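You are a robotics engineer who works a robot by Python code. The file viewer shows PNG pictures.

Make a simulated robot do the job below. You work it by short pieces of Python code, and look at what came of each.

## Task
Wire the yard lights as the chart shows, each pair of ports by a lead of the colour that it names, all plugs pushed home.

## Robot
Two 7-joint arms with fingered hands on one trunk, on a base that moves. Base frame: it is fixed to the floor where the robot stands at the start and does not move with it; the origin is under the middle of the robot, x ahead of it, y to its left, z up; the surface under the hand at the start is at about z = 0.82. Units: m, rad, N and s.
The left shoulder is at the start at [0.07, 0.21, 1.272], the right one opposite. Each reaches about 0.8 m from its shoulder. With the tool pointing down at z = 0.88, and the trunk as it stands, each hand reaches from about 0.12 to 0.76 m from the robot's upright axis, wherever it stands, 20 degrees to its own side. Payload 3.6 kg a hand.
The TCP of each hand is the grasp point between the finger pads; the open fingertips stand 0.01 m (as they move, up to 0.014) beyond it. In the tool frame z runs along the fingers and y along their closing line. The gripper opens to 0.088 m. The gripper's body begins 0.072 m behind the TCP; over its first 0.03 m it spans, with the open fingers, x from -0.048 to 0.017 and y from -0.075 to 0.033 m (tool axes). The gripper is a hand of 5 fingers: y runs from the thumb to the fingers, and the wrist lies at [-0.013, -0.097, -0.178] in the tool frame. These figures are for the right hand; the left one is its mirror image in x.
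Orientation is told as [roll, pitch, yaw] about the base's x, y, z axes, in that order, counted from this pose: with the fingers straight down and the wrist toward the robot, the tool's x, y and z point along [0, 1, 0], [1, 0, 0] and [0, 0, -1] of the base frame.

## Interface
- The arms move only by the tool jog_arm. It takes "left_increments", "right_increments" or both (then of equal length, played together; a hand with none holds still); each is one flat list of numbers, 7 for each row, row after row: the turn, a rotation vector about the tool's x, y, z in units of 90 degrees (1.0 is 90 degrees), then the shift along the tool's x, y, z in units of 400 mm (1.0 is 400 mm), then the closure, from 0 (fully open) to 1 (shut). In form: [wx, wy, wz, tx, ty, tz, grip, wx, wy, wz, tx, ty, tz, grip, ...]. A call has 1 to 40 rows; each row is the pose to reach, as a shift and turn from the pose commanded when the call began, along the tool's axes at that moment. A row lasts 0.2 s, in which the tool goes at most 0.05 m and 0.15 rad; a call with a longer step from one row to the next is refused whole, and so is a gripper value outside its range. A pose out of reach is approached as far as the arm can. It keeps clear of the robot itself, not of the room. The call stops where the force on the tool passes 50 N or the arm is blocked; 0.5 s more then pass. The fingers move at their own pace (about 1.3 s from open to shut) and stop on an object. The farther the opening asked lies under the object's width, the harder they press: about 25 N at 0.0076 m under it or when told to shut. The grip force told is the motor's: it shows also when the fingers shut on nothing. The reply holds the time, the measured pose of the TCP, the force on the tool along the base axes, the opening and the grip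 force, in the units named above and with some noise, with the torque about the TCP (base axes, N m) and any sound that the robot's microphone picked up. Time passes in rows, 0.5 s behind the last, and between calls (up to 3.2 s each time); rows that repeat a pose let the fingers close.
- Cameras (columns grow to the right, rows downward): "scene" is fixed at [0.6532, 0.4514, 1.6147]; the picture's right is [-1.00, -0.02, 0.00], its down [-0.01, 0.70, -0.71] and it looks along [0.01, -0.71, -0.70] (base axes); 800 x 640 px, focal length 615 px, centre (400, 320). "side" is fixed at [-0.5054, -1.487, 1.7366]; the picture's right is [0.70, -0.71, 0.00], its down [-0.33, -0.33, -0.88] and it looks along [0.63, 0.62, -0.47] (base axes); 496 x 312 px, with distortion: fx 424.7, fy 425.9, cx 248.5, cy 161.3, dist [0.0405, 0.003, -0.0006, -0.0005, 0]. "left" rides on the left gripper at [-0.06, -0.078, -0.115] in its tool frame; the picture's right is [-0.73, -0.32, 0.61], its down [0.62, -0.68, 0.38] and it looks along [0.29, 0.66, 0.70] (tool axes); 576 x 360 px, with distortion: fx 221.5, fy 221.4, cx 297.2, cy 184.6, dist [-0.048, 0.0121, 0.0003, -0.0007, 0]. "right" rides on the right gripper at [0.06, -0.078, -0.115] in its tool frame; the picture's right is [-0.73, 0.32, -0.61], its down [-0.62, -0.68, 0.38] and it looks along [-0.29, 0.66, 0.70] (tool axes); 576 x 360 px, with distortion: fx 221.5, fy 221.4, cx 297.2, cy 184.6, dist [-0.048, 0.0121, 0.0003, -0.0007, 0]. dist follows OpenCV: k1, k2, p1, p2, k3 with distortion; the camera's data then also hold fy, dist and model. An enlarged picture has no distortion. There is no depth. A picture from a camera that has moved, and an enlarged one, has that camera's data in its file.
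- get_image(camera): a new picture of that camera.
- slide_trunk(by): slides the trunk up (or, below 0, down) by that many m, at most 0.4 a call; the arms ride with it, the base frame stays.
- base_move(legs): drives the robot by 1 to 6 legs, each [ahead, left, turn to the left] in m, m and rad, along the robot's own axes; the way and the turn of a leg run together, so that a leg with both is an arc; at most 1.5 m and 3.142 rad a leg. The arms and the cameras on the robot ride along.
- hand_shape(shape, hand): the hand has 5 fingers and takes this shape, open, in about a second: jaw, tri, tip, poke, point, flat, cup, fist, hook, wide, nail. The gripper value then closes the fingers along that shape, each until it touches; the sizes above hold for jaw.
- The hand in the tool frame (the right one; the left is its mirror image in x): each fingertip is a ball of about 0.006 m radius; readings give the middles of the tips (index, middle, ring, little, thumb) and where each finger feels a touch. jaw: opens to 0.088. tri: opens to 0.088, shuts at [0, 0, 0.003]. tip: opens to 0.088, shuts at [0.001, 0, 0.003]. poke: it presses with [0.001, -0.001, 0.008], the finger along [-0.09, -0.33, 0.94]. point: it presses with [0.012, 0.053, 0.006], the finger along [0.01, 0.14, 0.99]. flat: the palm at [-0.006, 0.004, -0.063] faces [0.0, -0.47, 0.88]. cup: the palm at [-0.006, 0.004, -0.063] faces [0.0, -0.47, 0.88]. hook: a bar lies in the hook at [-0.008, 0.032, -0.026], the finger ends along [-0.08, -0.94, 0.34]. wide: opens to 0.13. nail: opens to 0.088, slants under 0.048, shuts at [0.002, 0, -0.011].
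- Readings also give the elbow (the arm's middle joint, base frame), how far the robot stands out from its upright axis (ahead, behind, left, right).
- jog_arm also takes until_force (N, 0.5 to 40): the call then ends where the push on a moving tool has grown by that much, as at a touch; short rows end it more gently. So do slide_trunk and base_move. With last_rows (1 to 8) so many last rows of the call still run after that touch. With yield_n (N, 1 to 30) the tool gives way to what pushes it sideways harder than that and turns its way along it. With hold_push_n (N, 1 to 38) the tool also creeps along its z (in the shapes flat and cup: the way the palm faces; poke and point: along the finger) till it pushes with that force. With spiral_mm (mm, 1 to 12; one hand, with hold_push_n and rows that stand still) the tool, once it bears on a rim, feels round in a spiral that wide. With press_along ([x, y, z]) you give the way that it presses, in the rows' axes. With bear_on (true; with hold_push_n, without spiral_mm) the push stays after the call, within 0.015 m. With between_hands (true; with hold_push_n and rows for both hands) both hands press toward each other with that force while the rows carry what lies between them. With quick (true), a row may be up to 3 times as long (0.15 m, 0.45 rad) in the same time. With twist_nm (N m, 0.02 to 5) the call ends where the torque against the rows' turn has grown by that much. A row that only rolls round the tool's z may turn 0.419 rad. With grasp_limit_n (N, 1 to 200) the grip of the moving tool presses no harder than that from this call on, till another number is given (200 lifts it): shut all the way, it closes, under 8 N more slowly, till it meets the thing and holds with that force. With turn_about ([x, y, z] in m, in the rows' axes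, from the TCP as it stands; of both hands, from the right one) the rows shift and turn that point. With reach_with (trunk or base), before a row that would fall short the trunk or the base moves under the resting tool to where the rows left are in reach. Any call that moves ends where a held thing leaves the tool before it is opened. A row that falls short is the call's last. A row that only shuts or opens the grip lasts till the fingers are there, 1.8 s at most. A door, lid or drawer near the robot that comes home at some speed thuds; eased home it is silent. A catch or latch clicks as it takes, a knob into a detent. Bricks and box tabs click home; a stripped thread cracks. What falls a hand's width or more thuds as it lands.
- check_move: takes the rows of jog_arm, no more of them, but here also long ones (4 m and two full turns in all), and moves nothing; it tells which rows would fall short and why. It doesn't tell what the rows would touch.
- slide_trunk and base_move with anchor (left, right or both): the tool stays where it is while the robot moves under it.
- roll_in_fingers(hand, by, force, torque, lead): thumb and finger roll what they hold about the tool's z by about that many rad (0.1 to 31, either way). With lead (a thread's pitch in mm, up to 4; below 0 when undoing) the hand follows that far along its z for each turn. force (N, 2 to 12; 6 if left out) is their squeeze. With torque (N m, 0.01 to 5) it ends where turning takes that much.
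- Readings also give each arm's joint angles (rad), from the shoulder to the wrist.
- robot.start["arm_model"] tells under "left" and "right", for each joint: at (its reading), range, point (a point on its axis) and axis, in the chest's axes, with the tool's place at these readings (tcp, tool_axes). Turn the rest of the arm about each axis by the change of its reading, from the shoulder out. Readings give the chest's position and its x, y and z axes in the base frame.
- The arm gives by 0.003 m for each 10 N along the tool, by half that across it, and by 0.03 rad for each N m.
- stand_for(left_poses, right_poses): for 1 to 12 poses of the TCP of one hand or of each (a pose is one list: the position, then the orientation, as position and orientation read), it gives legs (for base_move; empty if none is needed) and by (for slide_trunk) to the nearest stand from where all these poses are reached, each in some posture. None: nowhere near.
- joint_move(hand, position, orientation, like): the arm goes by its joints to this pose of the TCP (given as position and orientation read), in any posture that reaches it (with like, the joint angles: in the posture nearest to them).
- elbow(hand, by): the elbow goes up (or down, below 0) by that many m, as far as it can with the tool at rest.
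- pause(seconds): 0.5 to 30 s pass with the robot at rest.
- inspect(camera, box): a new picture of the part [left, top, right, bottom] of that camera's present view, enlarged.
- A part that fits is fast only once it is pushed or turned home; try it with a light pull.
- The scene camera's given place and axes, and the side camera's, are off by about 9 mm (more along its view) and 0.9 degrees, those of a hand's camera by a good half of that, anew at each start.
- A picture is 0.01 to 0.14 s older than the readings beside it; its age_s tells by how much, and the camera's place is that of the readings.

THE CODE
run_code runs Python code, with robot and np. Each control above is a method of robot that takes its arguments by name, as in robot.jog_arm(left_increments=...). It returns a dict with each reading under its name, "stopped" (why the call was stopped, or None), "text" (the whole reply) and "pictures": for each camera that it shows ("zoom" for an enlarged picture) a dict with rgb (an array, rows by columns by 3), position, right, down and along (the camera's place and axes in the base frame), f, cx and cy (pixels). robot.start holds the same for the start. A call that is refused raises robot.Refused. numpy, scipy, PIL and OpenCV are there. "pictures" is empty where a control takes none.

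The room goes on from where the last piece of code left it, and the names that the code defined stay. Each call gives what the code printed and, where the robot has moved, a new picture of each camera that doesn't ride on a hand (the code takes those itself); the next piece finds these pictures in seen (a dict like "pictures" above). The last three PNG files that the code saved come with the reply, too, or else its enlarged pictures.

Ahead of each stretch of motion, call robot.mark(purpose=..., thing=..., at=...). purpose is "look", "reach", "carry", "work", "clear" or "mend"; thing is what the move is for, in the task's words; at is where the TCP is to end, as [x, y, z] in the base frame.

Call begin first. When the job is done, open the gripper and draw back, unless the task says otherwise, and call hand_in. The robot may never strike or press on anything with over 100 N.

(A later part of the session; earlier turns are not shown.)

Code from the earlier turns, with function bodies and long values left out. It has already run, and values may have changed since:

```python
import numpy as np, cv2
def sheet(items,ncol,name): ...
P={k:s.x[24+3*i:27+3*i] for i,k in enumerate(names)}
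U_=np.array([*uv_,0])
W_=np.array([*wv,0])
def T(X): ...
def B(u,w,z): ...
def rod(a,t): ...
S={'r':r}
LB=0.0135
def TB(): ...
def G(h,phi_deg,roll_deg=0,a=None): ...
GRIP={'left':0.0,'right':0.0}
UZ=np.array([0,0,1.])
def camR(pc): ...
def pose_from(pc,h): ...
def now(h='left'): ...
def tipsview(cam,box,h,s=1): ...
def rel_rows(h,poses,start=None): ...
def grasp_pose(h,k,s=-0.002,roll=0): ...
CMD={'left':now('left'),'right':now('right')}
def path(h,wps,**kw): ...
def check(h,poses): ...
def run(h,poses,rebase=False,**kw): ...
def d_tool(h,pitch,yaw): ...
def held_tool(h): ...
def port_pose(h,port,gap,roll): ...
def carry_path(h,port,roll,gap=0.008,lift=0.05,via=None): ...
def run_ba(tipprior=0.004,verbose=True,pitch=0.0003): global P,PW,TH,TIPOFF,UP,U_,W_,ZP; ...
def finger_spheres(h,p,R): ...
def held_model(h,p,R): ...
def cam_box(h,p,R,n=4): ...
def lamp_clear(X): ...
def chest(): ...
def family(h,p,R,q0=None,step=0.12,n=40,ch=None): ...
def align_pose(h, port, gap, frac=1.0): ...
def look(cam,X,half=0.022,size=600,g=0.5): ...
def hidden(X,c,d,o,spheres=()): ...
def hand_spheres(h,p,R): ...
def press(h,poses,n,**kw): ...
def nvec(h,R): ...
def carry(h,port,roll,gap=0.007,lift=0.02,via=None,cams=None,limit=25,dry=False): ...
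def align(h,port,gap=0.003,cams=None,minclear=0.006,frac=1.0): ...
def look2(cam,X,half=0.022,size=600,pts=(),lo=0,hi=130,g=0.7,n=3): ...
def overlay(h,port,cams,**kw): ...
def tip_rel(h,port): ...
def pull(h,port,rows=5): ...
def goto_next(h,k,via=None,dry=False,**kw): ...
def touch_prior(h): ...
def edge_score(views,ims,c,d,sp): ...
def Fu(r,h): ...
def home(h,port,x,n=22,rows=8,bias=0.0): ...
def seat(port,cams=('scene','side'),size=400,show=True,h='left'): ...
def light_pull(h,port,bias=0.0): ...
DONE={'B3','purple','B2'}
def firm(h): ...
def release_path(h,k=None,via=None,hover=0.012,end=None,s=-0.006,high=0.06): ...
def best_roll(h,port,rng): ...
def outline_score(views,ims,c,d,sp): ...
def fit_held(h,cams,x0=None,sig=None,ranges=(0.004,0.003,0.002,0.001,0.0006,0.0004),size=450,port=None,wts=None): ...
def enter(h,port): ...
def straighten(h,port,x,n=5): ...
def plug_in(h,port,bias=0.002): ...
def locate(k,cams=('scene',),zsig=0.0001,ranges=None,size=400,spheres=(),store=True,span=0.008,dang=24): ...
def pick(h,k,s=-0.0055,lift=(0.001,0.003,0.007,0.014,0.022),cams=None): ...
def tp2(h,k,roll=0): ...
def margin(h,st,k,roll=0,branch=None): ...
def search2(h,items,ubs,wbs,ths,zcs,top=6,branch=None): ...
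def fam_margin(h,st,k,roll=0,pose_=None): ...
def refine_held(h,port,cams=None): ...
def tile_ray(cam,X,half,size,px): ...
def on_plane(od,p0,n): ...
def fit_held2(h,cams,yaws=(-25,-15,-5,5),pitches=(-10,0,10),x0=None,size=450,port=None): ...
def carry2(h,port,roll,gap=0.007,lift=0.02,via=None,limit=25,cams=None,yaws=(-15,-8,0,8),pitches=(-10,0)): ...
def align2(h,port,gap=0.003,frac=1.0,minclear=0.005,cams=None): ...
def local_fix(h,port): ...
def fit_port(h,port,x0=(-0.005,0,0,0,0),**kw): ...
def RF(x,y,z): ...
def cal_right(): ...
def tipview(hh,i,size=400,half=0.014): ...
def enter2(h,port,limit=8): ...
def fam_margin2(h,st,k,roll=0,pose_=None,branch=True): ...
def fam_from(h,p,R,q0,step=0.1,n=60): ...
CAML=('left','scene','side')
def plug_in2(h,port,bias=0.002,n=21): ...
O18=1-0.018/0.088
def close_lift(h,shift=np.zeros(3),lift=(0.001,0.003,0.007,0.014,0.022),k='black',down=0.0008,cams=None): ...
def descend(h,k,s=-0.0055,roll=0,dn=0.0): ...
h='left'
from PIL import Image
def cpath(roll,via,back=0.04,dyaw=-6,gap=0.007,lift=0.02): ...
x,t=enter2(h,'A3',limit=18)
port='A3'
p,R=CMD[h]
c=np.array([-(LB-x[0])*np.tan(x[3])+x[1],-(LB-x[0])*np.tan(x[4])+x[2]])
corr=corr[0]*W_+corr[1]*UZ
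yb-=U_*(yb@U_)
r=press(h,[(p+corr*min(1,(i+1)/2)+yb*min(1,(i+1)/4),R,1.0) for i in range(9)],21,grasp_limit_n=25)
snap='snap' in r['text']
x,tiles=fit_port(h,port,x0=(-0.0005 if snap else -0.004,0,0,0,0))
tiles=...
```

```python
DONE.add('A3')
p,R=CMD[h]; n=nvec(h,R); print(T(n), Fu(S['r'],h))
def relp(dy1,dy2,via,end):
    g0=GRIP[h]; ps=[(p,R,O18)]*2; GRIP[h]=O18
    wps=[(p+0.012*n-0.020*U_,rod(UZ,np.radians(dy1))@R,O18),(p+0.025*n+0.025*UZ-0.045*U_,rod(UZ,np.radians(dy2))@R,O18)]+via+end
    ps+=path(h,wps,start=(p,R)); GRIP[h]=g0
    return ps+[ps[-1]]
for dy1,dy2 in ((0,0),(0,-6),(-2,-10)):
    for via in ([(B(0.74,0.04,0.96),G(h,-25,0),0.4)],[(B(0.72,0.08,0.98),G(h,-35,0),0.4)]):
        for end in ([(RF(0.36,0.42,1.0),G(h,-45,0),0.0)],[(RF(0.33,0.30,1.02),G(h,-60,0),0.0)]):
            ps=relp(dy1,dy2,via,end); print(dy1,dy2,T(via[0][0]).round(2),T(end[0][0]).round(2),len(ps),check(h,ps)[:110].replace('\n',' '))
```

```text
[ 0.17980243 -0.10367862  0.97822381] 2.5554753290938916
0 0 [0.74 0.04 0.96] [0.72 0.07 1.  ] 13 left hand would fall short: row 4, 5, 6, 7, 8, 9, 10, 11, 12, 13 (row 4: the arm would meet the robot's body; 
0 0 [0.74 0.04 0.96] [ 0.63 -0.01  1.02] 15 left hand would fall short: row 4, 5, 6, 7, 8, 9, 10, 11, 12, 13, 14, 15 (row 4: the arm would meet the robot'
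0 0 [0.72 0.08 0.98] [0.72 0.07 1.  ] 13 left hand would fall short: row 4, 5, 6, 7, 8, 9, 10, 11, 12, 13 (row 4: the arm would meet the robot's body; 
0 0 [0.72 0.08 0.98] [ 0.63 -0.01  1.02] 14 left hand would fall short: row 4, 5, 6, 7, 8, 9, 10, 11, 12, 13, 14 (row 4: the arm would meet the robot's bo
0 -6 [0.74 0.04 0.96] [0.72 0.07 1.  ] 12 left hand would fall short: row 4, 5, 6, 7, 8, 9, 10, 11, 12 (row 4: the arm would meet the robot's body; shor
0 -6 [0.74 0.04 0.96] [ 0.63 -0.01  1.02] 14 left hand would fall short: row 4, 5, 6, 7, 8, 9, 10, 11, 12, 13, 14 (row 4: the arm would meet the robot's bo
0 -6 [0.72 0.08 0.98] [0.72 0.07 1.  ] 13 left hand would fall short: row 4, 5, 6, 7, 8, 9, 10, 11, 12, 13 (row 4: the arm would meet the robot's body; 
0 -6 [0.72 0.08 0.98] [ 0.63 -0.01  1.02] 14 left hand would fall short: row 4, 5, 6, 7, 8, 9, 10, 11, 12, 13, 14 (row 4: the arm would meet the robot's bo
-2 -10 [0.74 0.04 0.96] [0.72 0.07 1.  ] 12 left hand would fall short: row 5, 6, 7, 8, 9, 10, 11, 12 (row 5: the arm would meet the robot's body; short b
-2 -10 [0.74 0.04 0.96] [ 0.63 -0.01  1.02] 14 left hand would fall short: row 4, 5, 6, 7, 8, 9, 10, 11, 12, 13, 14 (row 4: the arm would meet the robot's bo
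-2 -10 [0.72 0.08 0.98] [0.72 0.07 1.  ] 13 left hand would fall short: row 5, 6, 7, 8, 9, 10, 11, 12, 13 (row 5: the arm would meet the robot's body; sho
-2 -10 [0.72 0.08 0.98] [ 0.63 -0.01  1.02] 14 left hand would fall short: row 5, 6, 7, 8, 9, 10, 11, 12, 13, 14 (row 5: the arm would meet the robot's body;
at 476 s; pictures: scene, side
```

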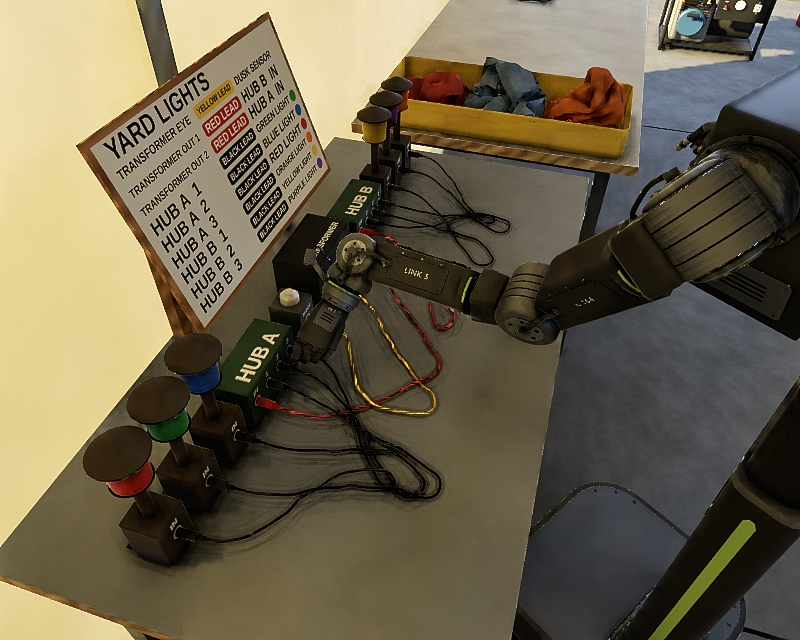

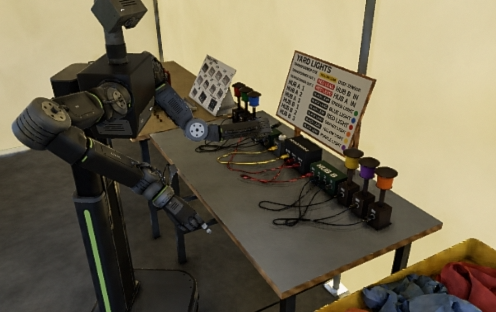

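```python
def relq(wps):
    g0=GRIP[h]; ps=[(p,R,O18)]*2; GRIP[h]=O18
    ps+=path(h,wps,start=(p,R)); GRIP[h]=g0
    return ps+[ps[-1]]
print(T(p))
cands={}
for b1 in (0.008,0.014):
  for (b2,z2,ph2,dw) in ((0.02,0.04,-6,0.0),(0.025,0.045,-10,0.005),(0.02,0.05,-12,0.01)):
    for (u3,w3,z3,ph3) in ((0.80,0.04,0.95,-28),(0.79,0.06,0.96,-35)):
        wps=[(p+0.015*n-b1*U_,R,O18),(p+z2*UZ-b2*U_+dw*W_,G(h,ph2,2),O18),(B(u3,w3,z3),G(h,ph3,0),0.4),(RF(0.33,0.42,1.02),G(h,-55,0),0.0)]
        ps=relq(wps); c=check(h,ps); cands[(b1,b2,z2,ph2,u3)]=(ps,c); print((b1,b2,z2,ph2,u3),len(ps),c[:150].replace('\n',' '))
print(T(RF(0.33,0.42,1.02)))
```

```text
[ 0.87119707 -0.01038467  0.85237532]
(0.008, 0.02, 0.04, -6, 0.8) 13 left hand would fall short: row 10, 11, 12, 13 (row 10: the arm would meet the robot's body; short by 0.02 m and 0.07 rad; the last pose is in reach w
(0.008, 0.02, 0.04, -6, 0.79) 13 left hand would fall short: row 10, 11, 12, 13 (row 10: the arm would meet the robot's body; short by 0.017 m and 0.052 rad; the last pose is in reach
(0.008, 0.025, 0.045, -10, 0.8) 13 left hand would fall short: row 10, 11, 12, 13 (row 10: the arm would meet the robot's body; short by 0.02 m and 0.07 rad; the last pose is in reach w
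(0.008, 0.025, 0.045, -10, 0.79) 13 left hand would fall short: row 10, 11, 12, 13 (row 10: the arm would meet the robot's body; short by 0.018 m and 0.052 rad; the last pose is in reach
(0.008, 0.02, 0.05, -12, 0.8) 13 left hand would fall short: row 10, 11, 12, 13 (row 10: the arm would meet the robot's body; short by 0.02 m and 0.07 rad; the last pose is in reach w
(0.008, 0.02, 0.05, -12, 0.79) 13 left hand would fall short: row 10, 11, 12, 13 (row 10: the arm would meet the robot's body; short by 0.018 m and 0.052 rad; the last pose is in reach
(0.014, 0.02, 0.04, -6, 0.8) 13 left hand would fall short: row 10, 11, 12, 13 (row 10: the arm would meet the robot's body; short by 0.019 m and 0.07 rad; the last pose is in reach 
(0.014, 0.02, 0.04, -6, 0.79) 13 left hand would fall short: row 10, 11, 12, 13 (row 10: the arm would meet the robot's body; short by 0.017 m and 0.052 rad; the last pose is in reach
(0.014, 0.025, 0.045, -10, 0.8) 13 left hand would fall short: row 10, 11, 12, 13 (row 10: the arm would meet the robot's body; short by 0.02 m and 0.07 rad; the last pose is in reach w
(0.014, 0.025, 0.045, -10, 0.79) 13 left hand would fall short: row 10, 11, 12, 13 (row 10: the arm would meet the robot's body; short by 0.018 m and 0.052 rad; the last pose is in reach
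(0.014, 0.02, 0.05, -12, 0.8) 13 left hand would fall short: row 10, 11, 12, 13 (row 10: the arm would meet the robot's body; short by 0.02 m and 0.07 rad; the last pose is in reach w
(0.014, 0.02, 0.05, -12, 0.79) 13 left hand would fall short: row 10, 11, 12, 13 (row 10: the arm would meet the robot's body; short by 0.018 m and 0.052 rad; the last pose is in reach
[0.69051004 0.08857589 1.02      ]
at 476 s; pictures: scene, side
```

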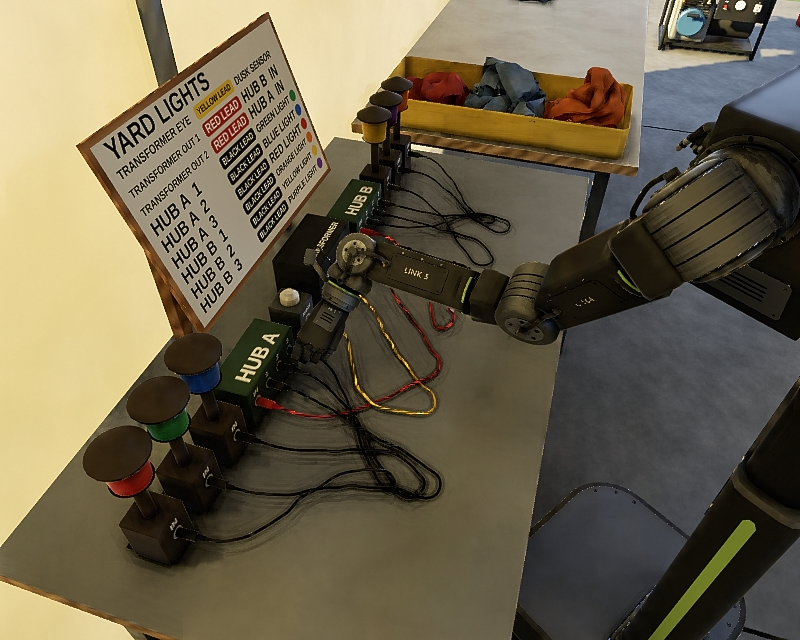

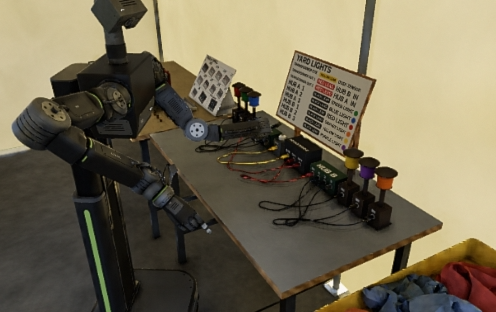

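```python
cands={}
for (u3,w3,z3,ph3) in ((0.79,0.06,0.94,-35),):
  for (u4,w4,z4,ph4) in ((0.60,0.15,0.96,-80),(0.55,0.2,0.96,-85),(0.58,0.22,0.98,-75),(0.52,0.15,0.95,-95),(0.62,0.2,0.95,-65),(0.5,0.25,0.95,-85)):
        wps=[(p+0.015*n-0.012*U_,R,O18),(p+0.045*UZ-0.025*U_+0.005*W_,G(h,-10,2),O18),(B(u3,w3,z3),G(h,ph3,0),0.45),(B(u4,w4,z4),G(h,ph4,0),0.0)]
        ps=relq(wps); c=check(h,ps); cands[(u4,w4,z4,ph4)]=(ps,c); print((u4,w4,z4,ph4),len(ps),c[:150].replace('\n',' '), round(min(lamp_clear(cam_box(h,a,b)) for a,b,_ in ps),3))
ps=cands[(0.55,0.2,0.96,-85)][0]
for a,b,g in ps: print(T(a).round(3),round(g,2))
```

```text
(0.6, 0.15, 0.96, -80) 16 every row is in reach 0.212
(0.55, 0.2, 0.96, -85) 17 every row is in reach 0.212
(0.58, 0.22, 0.98, -75) 17 every row is in reach 0.212
(0.52, 0.15, 0.95, -95) 18 every row is in reach 0.212
(0.62, 0.2, 0.95, -65) 15 every row is in reach 0.211
(0.5, 0.25, 0.95, -85) 18 every row is in reach 0.212
[ 0.871 -0.01   0.852] 0.8
[ 0.871 -0.01   0.852] 0.8
[ 0.861 -0.011  0.869] 0.8
[ 0.853 -0.008  0.884] 0.79
[0.842 0.001 0.898] 0.76
[0.828 0.017 0.911] 0.68
[0.811 0.035 0.923] 0.58
[0.787 0.055 0.932] 0.5
[0.759 0.075 0.939] 0.42
[0.728 0.095 0.944] 0.34
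[0.695 0.115 0.948] 0.27
[0.66  0.136 0.951] 0.21
[0.625 0.156 0.954] 0.14
[0.59  0.176 0.957] 0.08
[0.562 0.193 0.959] 0.02
[0.55 0.2  0.96] 0.0
[0.55 0.2  0.96] 0.0
at 476 s; pictures: scene, side
```

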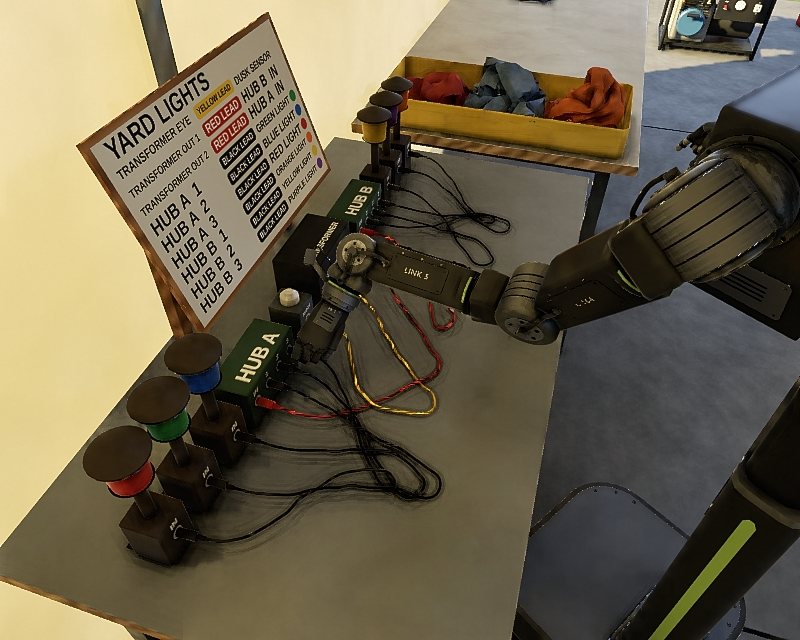

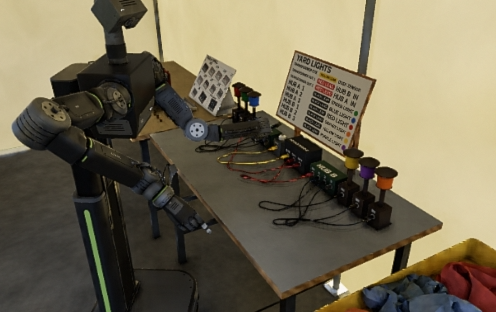

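```python
ps=cands[(0.55,0.2,0.96,-85)][0]
ps=ps[:2]+[(p+0.007*n-0.004*U_,R,O18)]+ps[2:]
c=check(h,ps); print(c)
if c=='every row is in reach':
    robot.mark(purpose='clear',thing='plug of the black lead in HUB A 3',at=list(ps[-1][0]))
    r=run(h,ps); print(r['text'])
```

```text
every row is in reach
t 481.3 stop None tcp(u,w,z) [0.5482 0.2012 0.9604] F [0.2 0.5 0.9] open 0.0818 grip 0.0 q [-1.147, 0.065, 1.077, 2.239, 1.593, -0.901, -0.103]
   left joints allow a turn about the tool's z of: [1.396, -1.047]
   now [0.5471 0.2013 0.9616] now-cmd mm [-2.9  1.3  1.6] deg [ 0.05 -0.07  0.24]
t: 481.3
left_position: [0.5825, 0.0412, 0.9604]
left_orientation: [-0.575, -0.003, -0.189]
left_wrist_force: [0.3, 0.4, 0.9]
left_moment: [0.01, -0.03, 0.02]
left_opening: 0.0818
left_grip_force: 0.0
left_shape: nail
left_fingertips: [[-0.0011, 0.0481, 0.0016], [0.0072, -0.003, -0.0401], [0.0214, -0.0065, -0.0456], [0.0312, -0.0069, -0.0521], [0.0001, -0.0502, 0.001]]
left_joint angles: [-1.147, 0.065, 1.077, 2.239, 1.593, -0.901, -0.103]
left_elbow: [0.219, 0.179, 1.1376]
right_position: [0.1031, -0.6761, 1.0012]
right_orientation: [0.575, -0.002, -1.689]
right_wrist_force: [-0.1, 0.4, -0.4]
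right_moment: [0.03, 0.03, 0.0]
right_opening: 0.0828
right_grip_force: 0.0
right_shape: nail
right_fingertips: [[0.0003, 0.0484, 0.0022], [-0.0069, -0.0029, -0.0399], [-0.0212, -0.0062, -0.0473], [-0.0305, -0.0074, -0.0517], [-0.0005, -0.0502, 0.0013]]
right_joint angles: [0.475, 1.916, -1.278, 2.393, -0.089, -0.663, 2.721]
right_elbow: [-0.1913, -0.5103, 1.3481]
left joints allow a turn about the tool's z of: [1.396, -1.047]
trunk travel left (down, up): [-0.812, 0.128]
robot x, y, heading: [0.1548, -0.1384, -0.845]
stands out: [0.407, 0.278, 0.515, 0.576]
chest position: [0.1609, -0.1413, 1.2764]
chest axes: [[0.6643, -0.7475, 0.0002], [0.7475, 0.6643, 0.0006], [-0.0006, -0.0002, 1.0]]
at 482 s; pictures: scene, side
```

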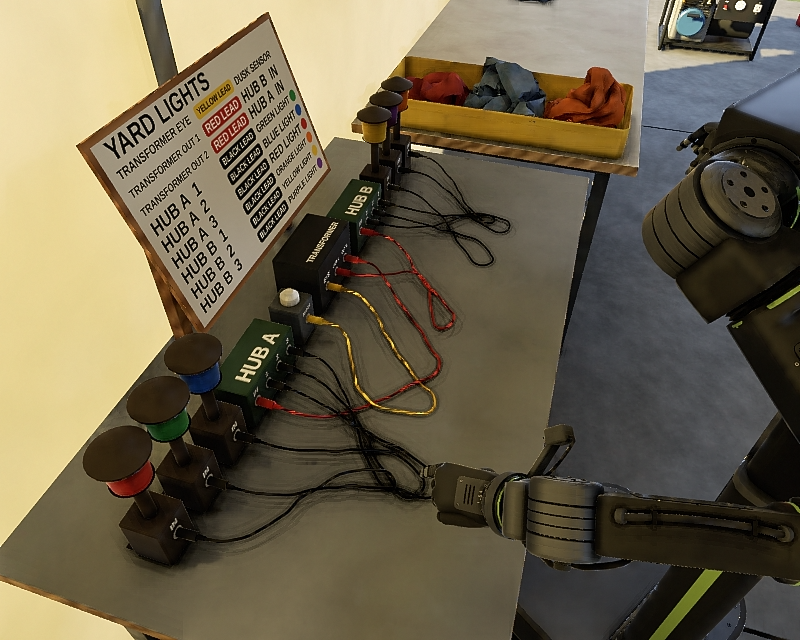

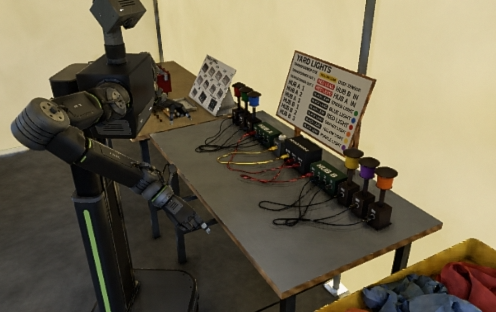

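```python
order=sorted(P,key=lambda k:-T(P[k])[1]); print(order,len(DONE))
TL={}
for k in order:
    TL[k]=seat(k,size=320)
sheet([TL[k][0] for k in order],6,'a.png'); sheet([TL[k][1] for k in order],6,'b.png')
```

```text
['red', 'green', 'blue', 'AIN', 'A1', 'A2', 'A3', 'dusk', 'eye', 'out1', 'out2', 'BIN', 'B1', 'B2', 'B3', 'yellow', 'purple', 'orange'] 18
red gap,w,z mm [-0.4  -0.23 -0.22] yaw,pitch [3.5 0. ]
green gap,w,z mm [-0.09 -0.01  0.09] yaw,pitch [0.8 1. ]
blue gap,w,z mm [-0.5   0.01  0.43] yaw,pitch [0.8 1.5]
AIN gap,w,z mm [-0.55 -0.   -0.44] yaw,pitch [-2.2  1.4]
A1 gap,w,z mm [-0.64 -0.03  0.01] yaw,pitch [-2.5 -0.5]
A2 gap,w,z mm [-0.65  0.17  0.3 ] yaw,pitch [-2.4 -0.6]
A3 gap,w,z mm [-0.63 -0.13  0.07] yaw,pitch [0. 2.]
dusk gap,w,z mm [-0.63 -0.02  0.02] yaw,pitch [0.5 1. ]
eye gap,w,z mm [-0.49 -0.05 -0.22] yaw,pitch [-0.6  0.9]
out1 gap,w,z mm [-0.61 -0.28 -0.09] yaw,pitch [2.1 0.5]
out2 gap,w,z mm [-0.54  0.01 -0.05] yaw,pitch [-1.1 -0.5]
BIN gap,w,z mm [-0.54 -0.34 -0.24] yaw,pitch [-0.8 -0.7]
B1 gap,w,z mm [-0.63  0.03  0.03] yaw,pitch [0.9 0.2]
B2 gap,w,z mm [-0.81  0.05 -0.08] yaw,pitch [-0.2  2.4]
B3 gap,w,z mm [-0.35  0.21  0.31] yaw,pitch [-0.6 -0.5]
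yellow gap,w,z mm [-0.23  0.17  0.01] yaw,pitch [-0.7  1.2]
purple gap,w,z mm [-0.47 -0.07 -0.13] yaw,pitch [ 2.4 -0.2]
orange gap,w,z mm [-0.37  0.09 -0.34] yaw,pitch [0.3 2.3]
at 521 s; pictures: a.png, b.png
```

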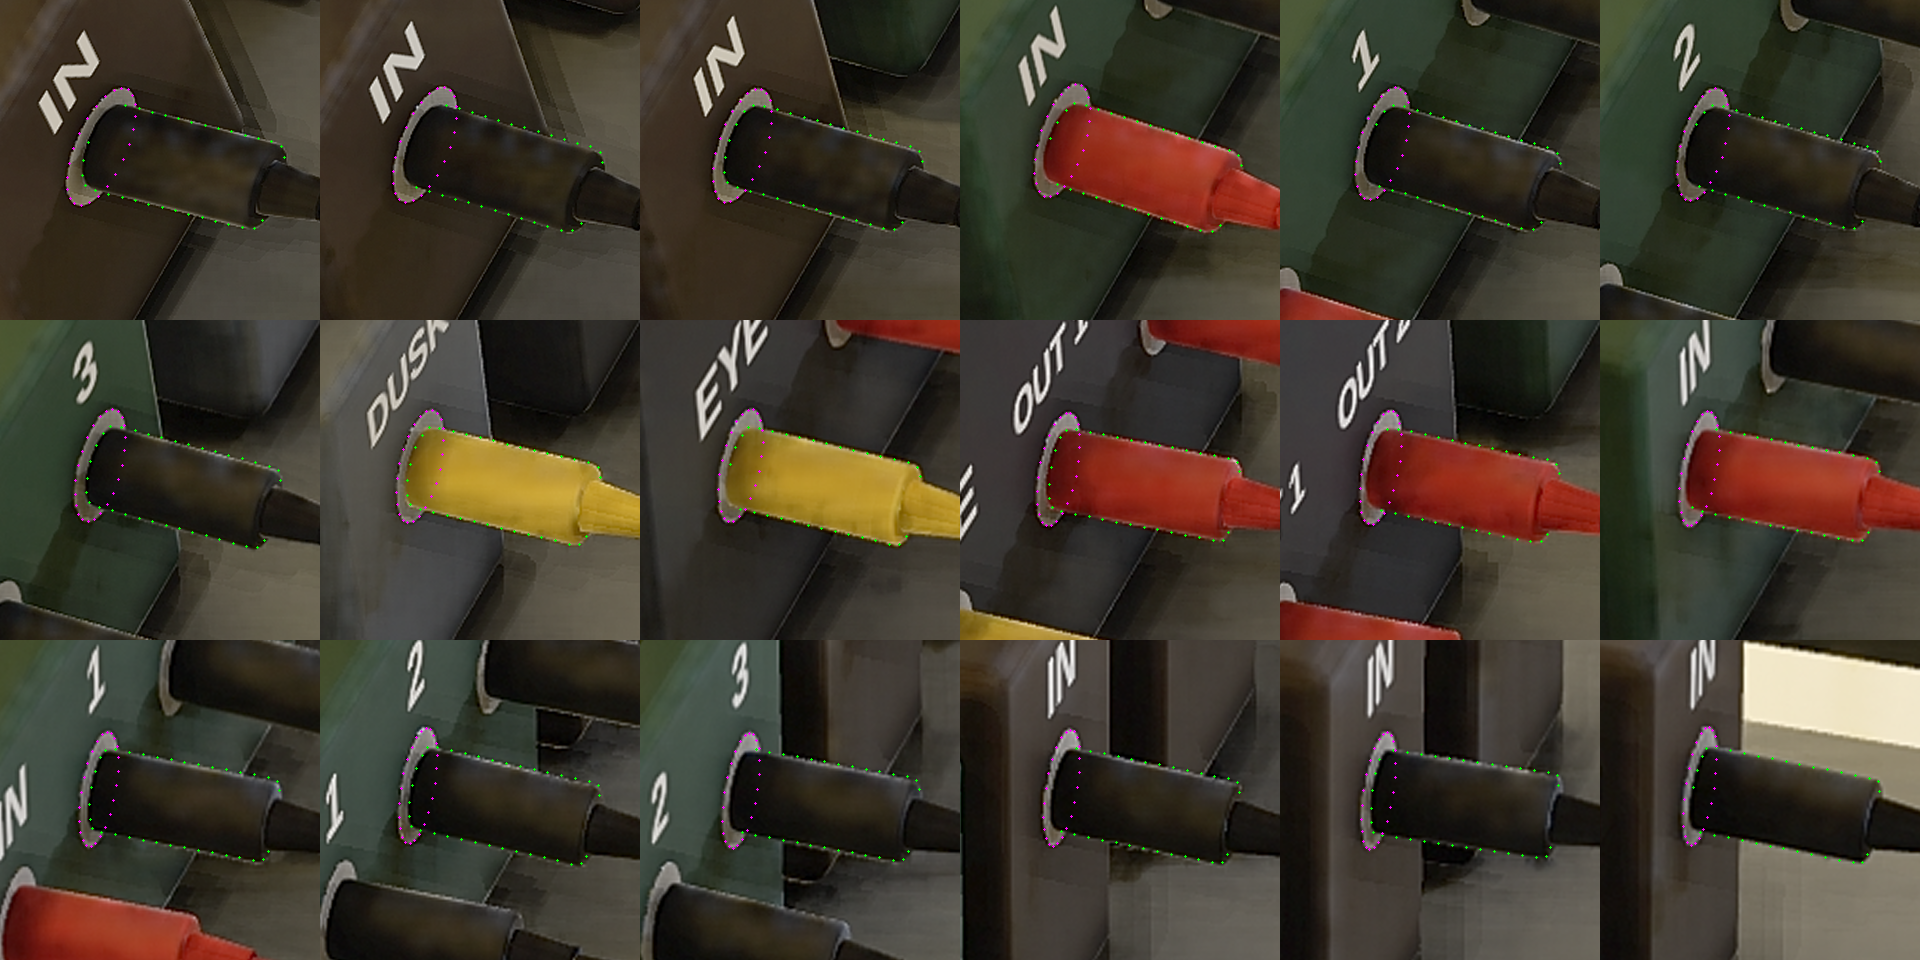

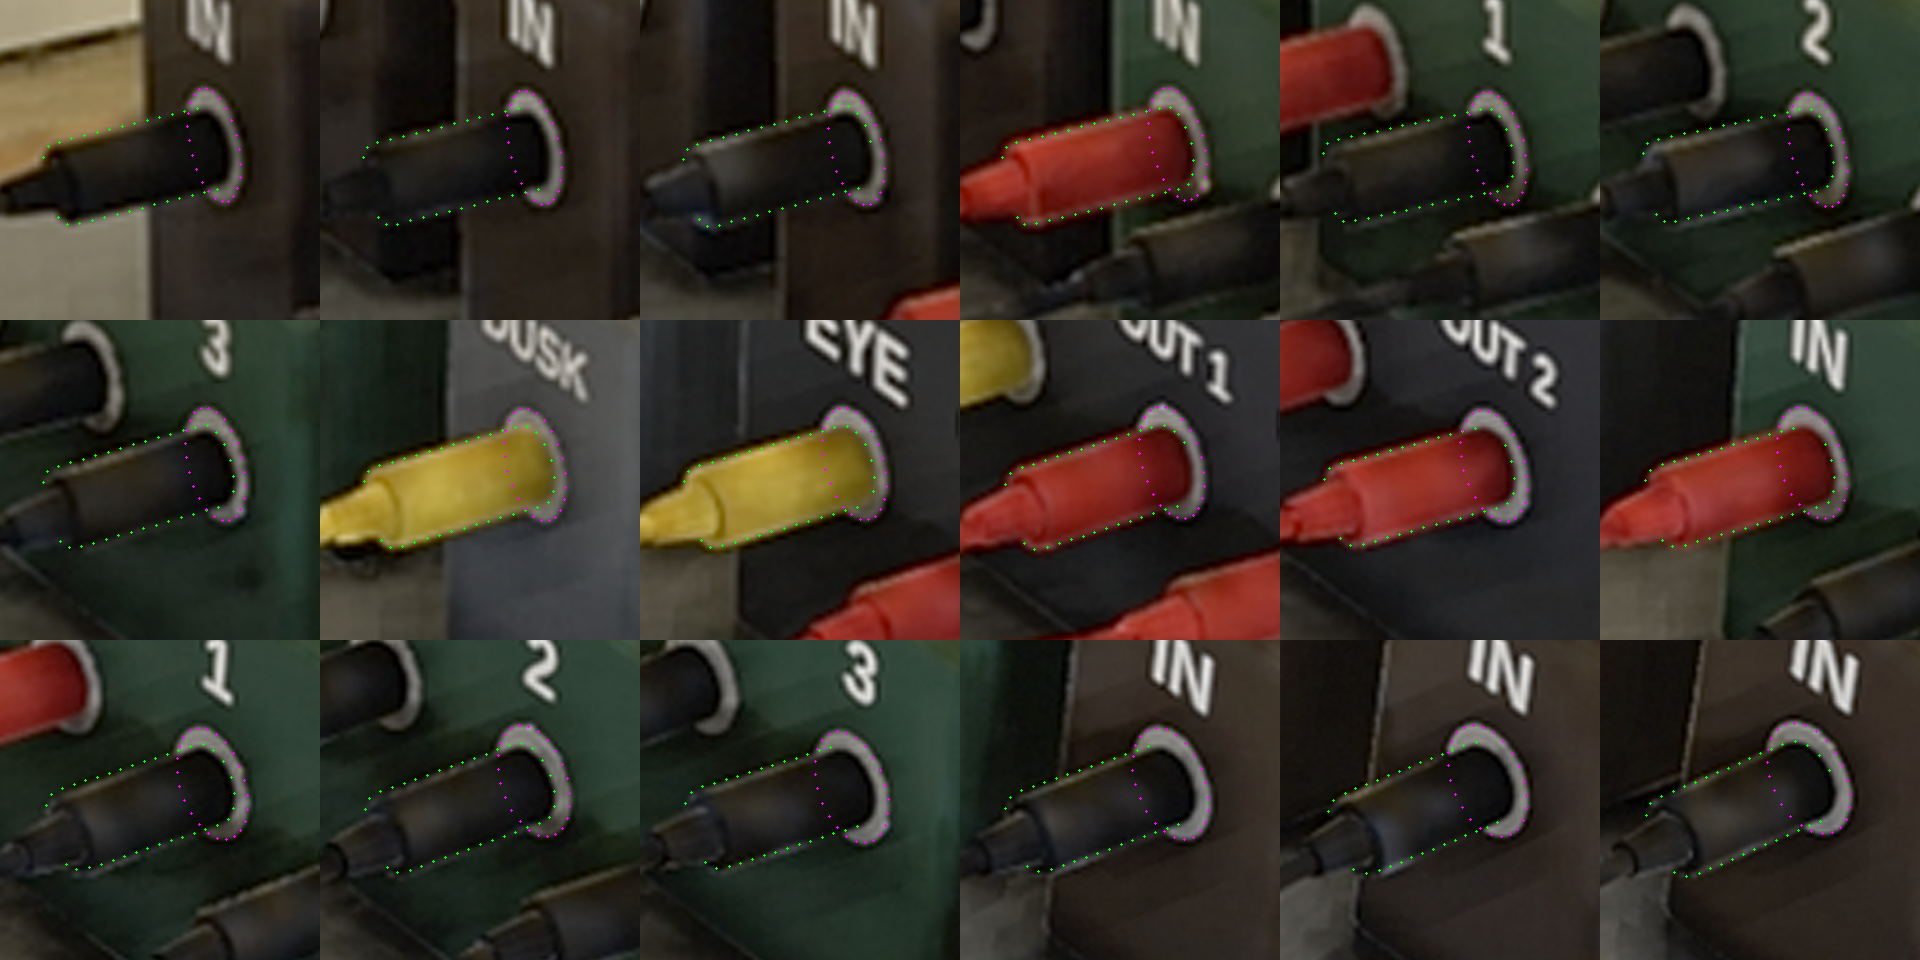

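```python
z=robot.inspect(camera='scene',box=[70,0,340,340])['pictures']['zoom']['rgb']
def avg(box,n=2): return np.mean([np.asarray(robot.inspect(camera='scene',box=box)['pictures']['zoom']['rgb']).astype(np.float32) for i in range(n)],0)
def br(a,hi=150): return (255*np.clip(a/hi,0,1)**0.8).astype(np.uint8)
zb=br(avg([320,70,540,340])); za=br(avg([160,330,460,560]))
def hh(a,H=800): a=np.asarray(a); return cv2.resize(a,(int(a.shape[1]*H/a.shape[0]),H),interpolation=cv2.INTER_CUBIC)
Image.fromarray(np.hstack([hh(z,1000),hh(zb,1000)])).save('a.png'); Image.fromarray(hh(za,1100)).save('b.png')
s0=np.asarray(robot.start['pictures']['scene']['rgb']); s1=np.asarray(robot.get_image(camera='scene')['pictures']['scene']['rgb'])
Image.fromarray(np.hstack([s0,s1])).save('c.png')
```

```text
at 526 s; pictures: b.png, c.png
```

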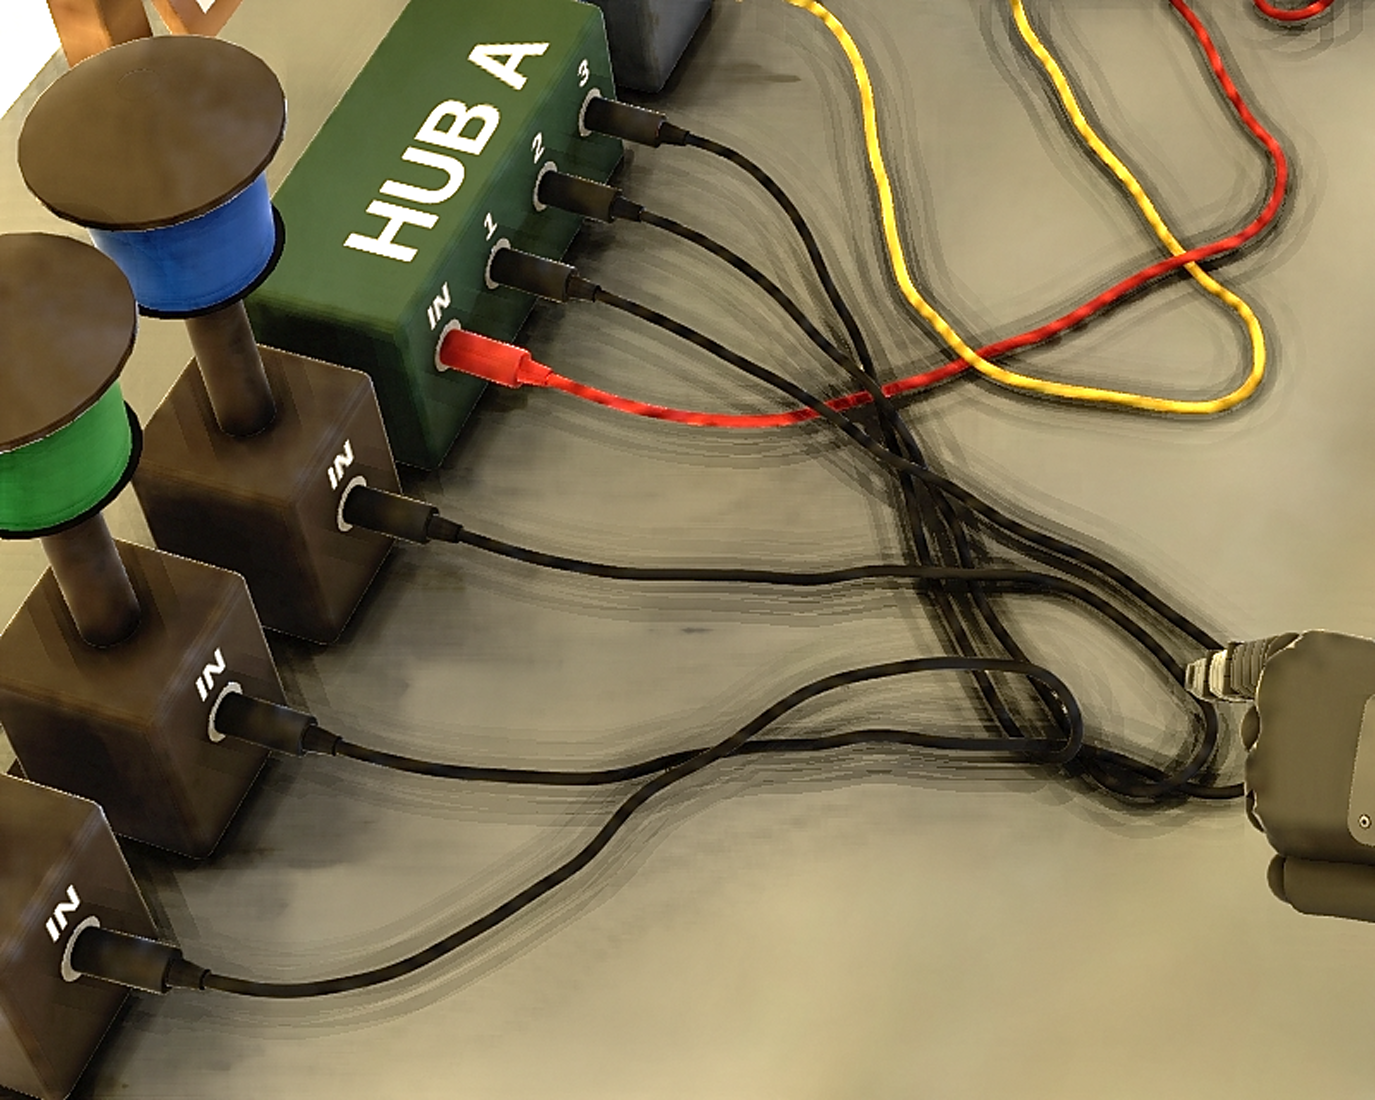

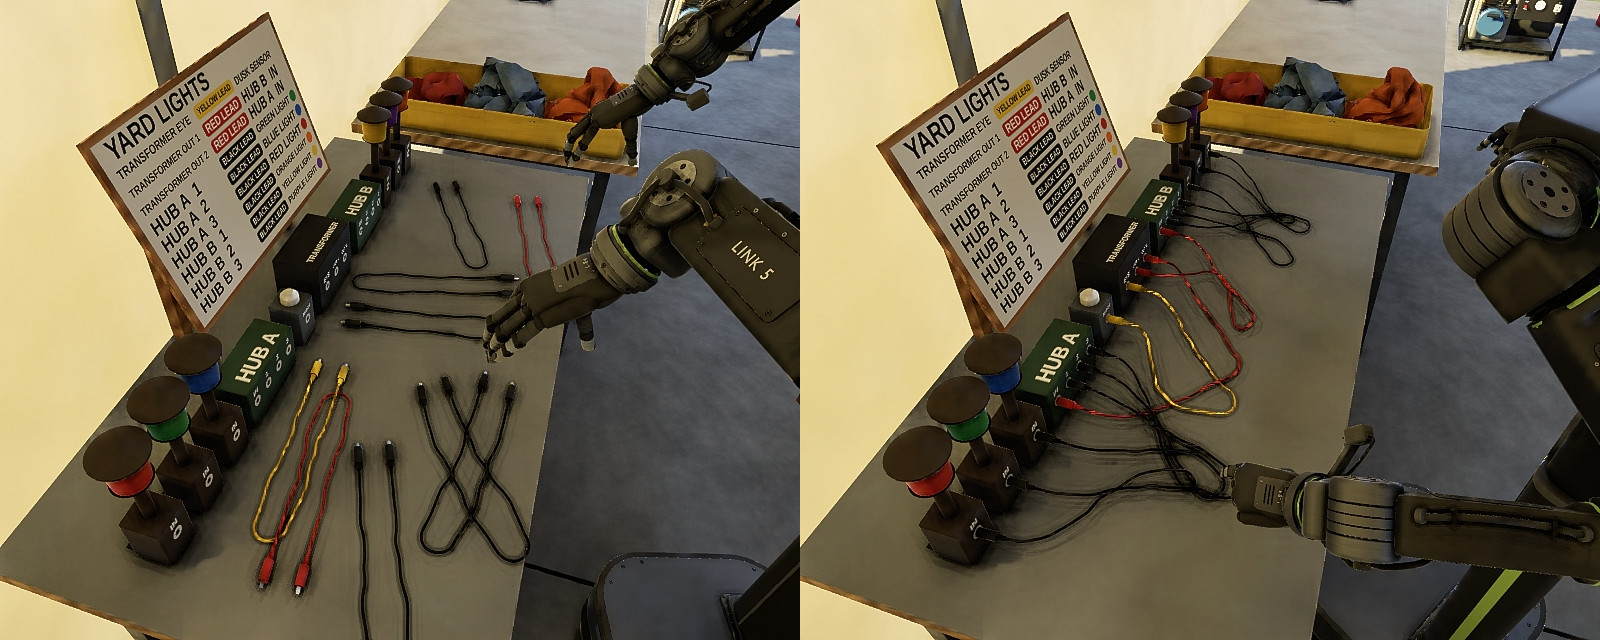

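```python
Image.fromarray(hh(z,1100)).save('d.png'); Image.fromarray(hh(zb,1300)).save('e.png')
zs=robot.inspect(camera='side',box=[190,110,420,250])['pictures']['zoom']['rgb']
Image.fromarray(hh(zs,900)).save('f.png')
```

```text
at 528 s; pictures: d.png, e.png, f.png
```

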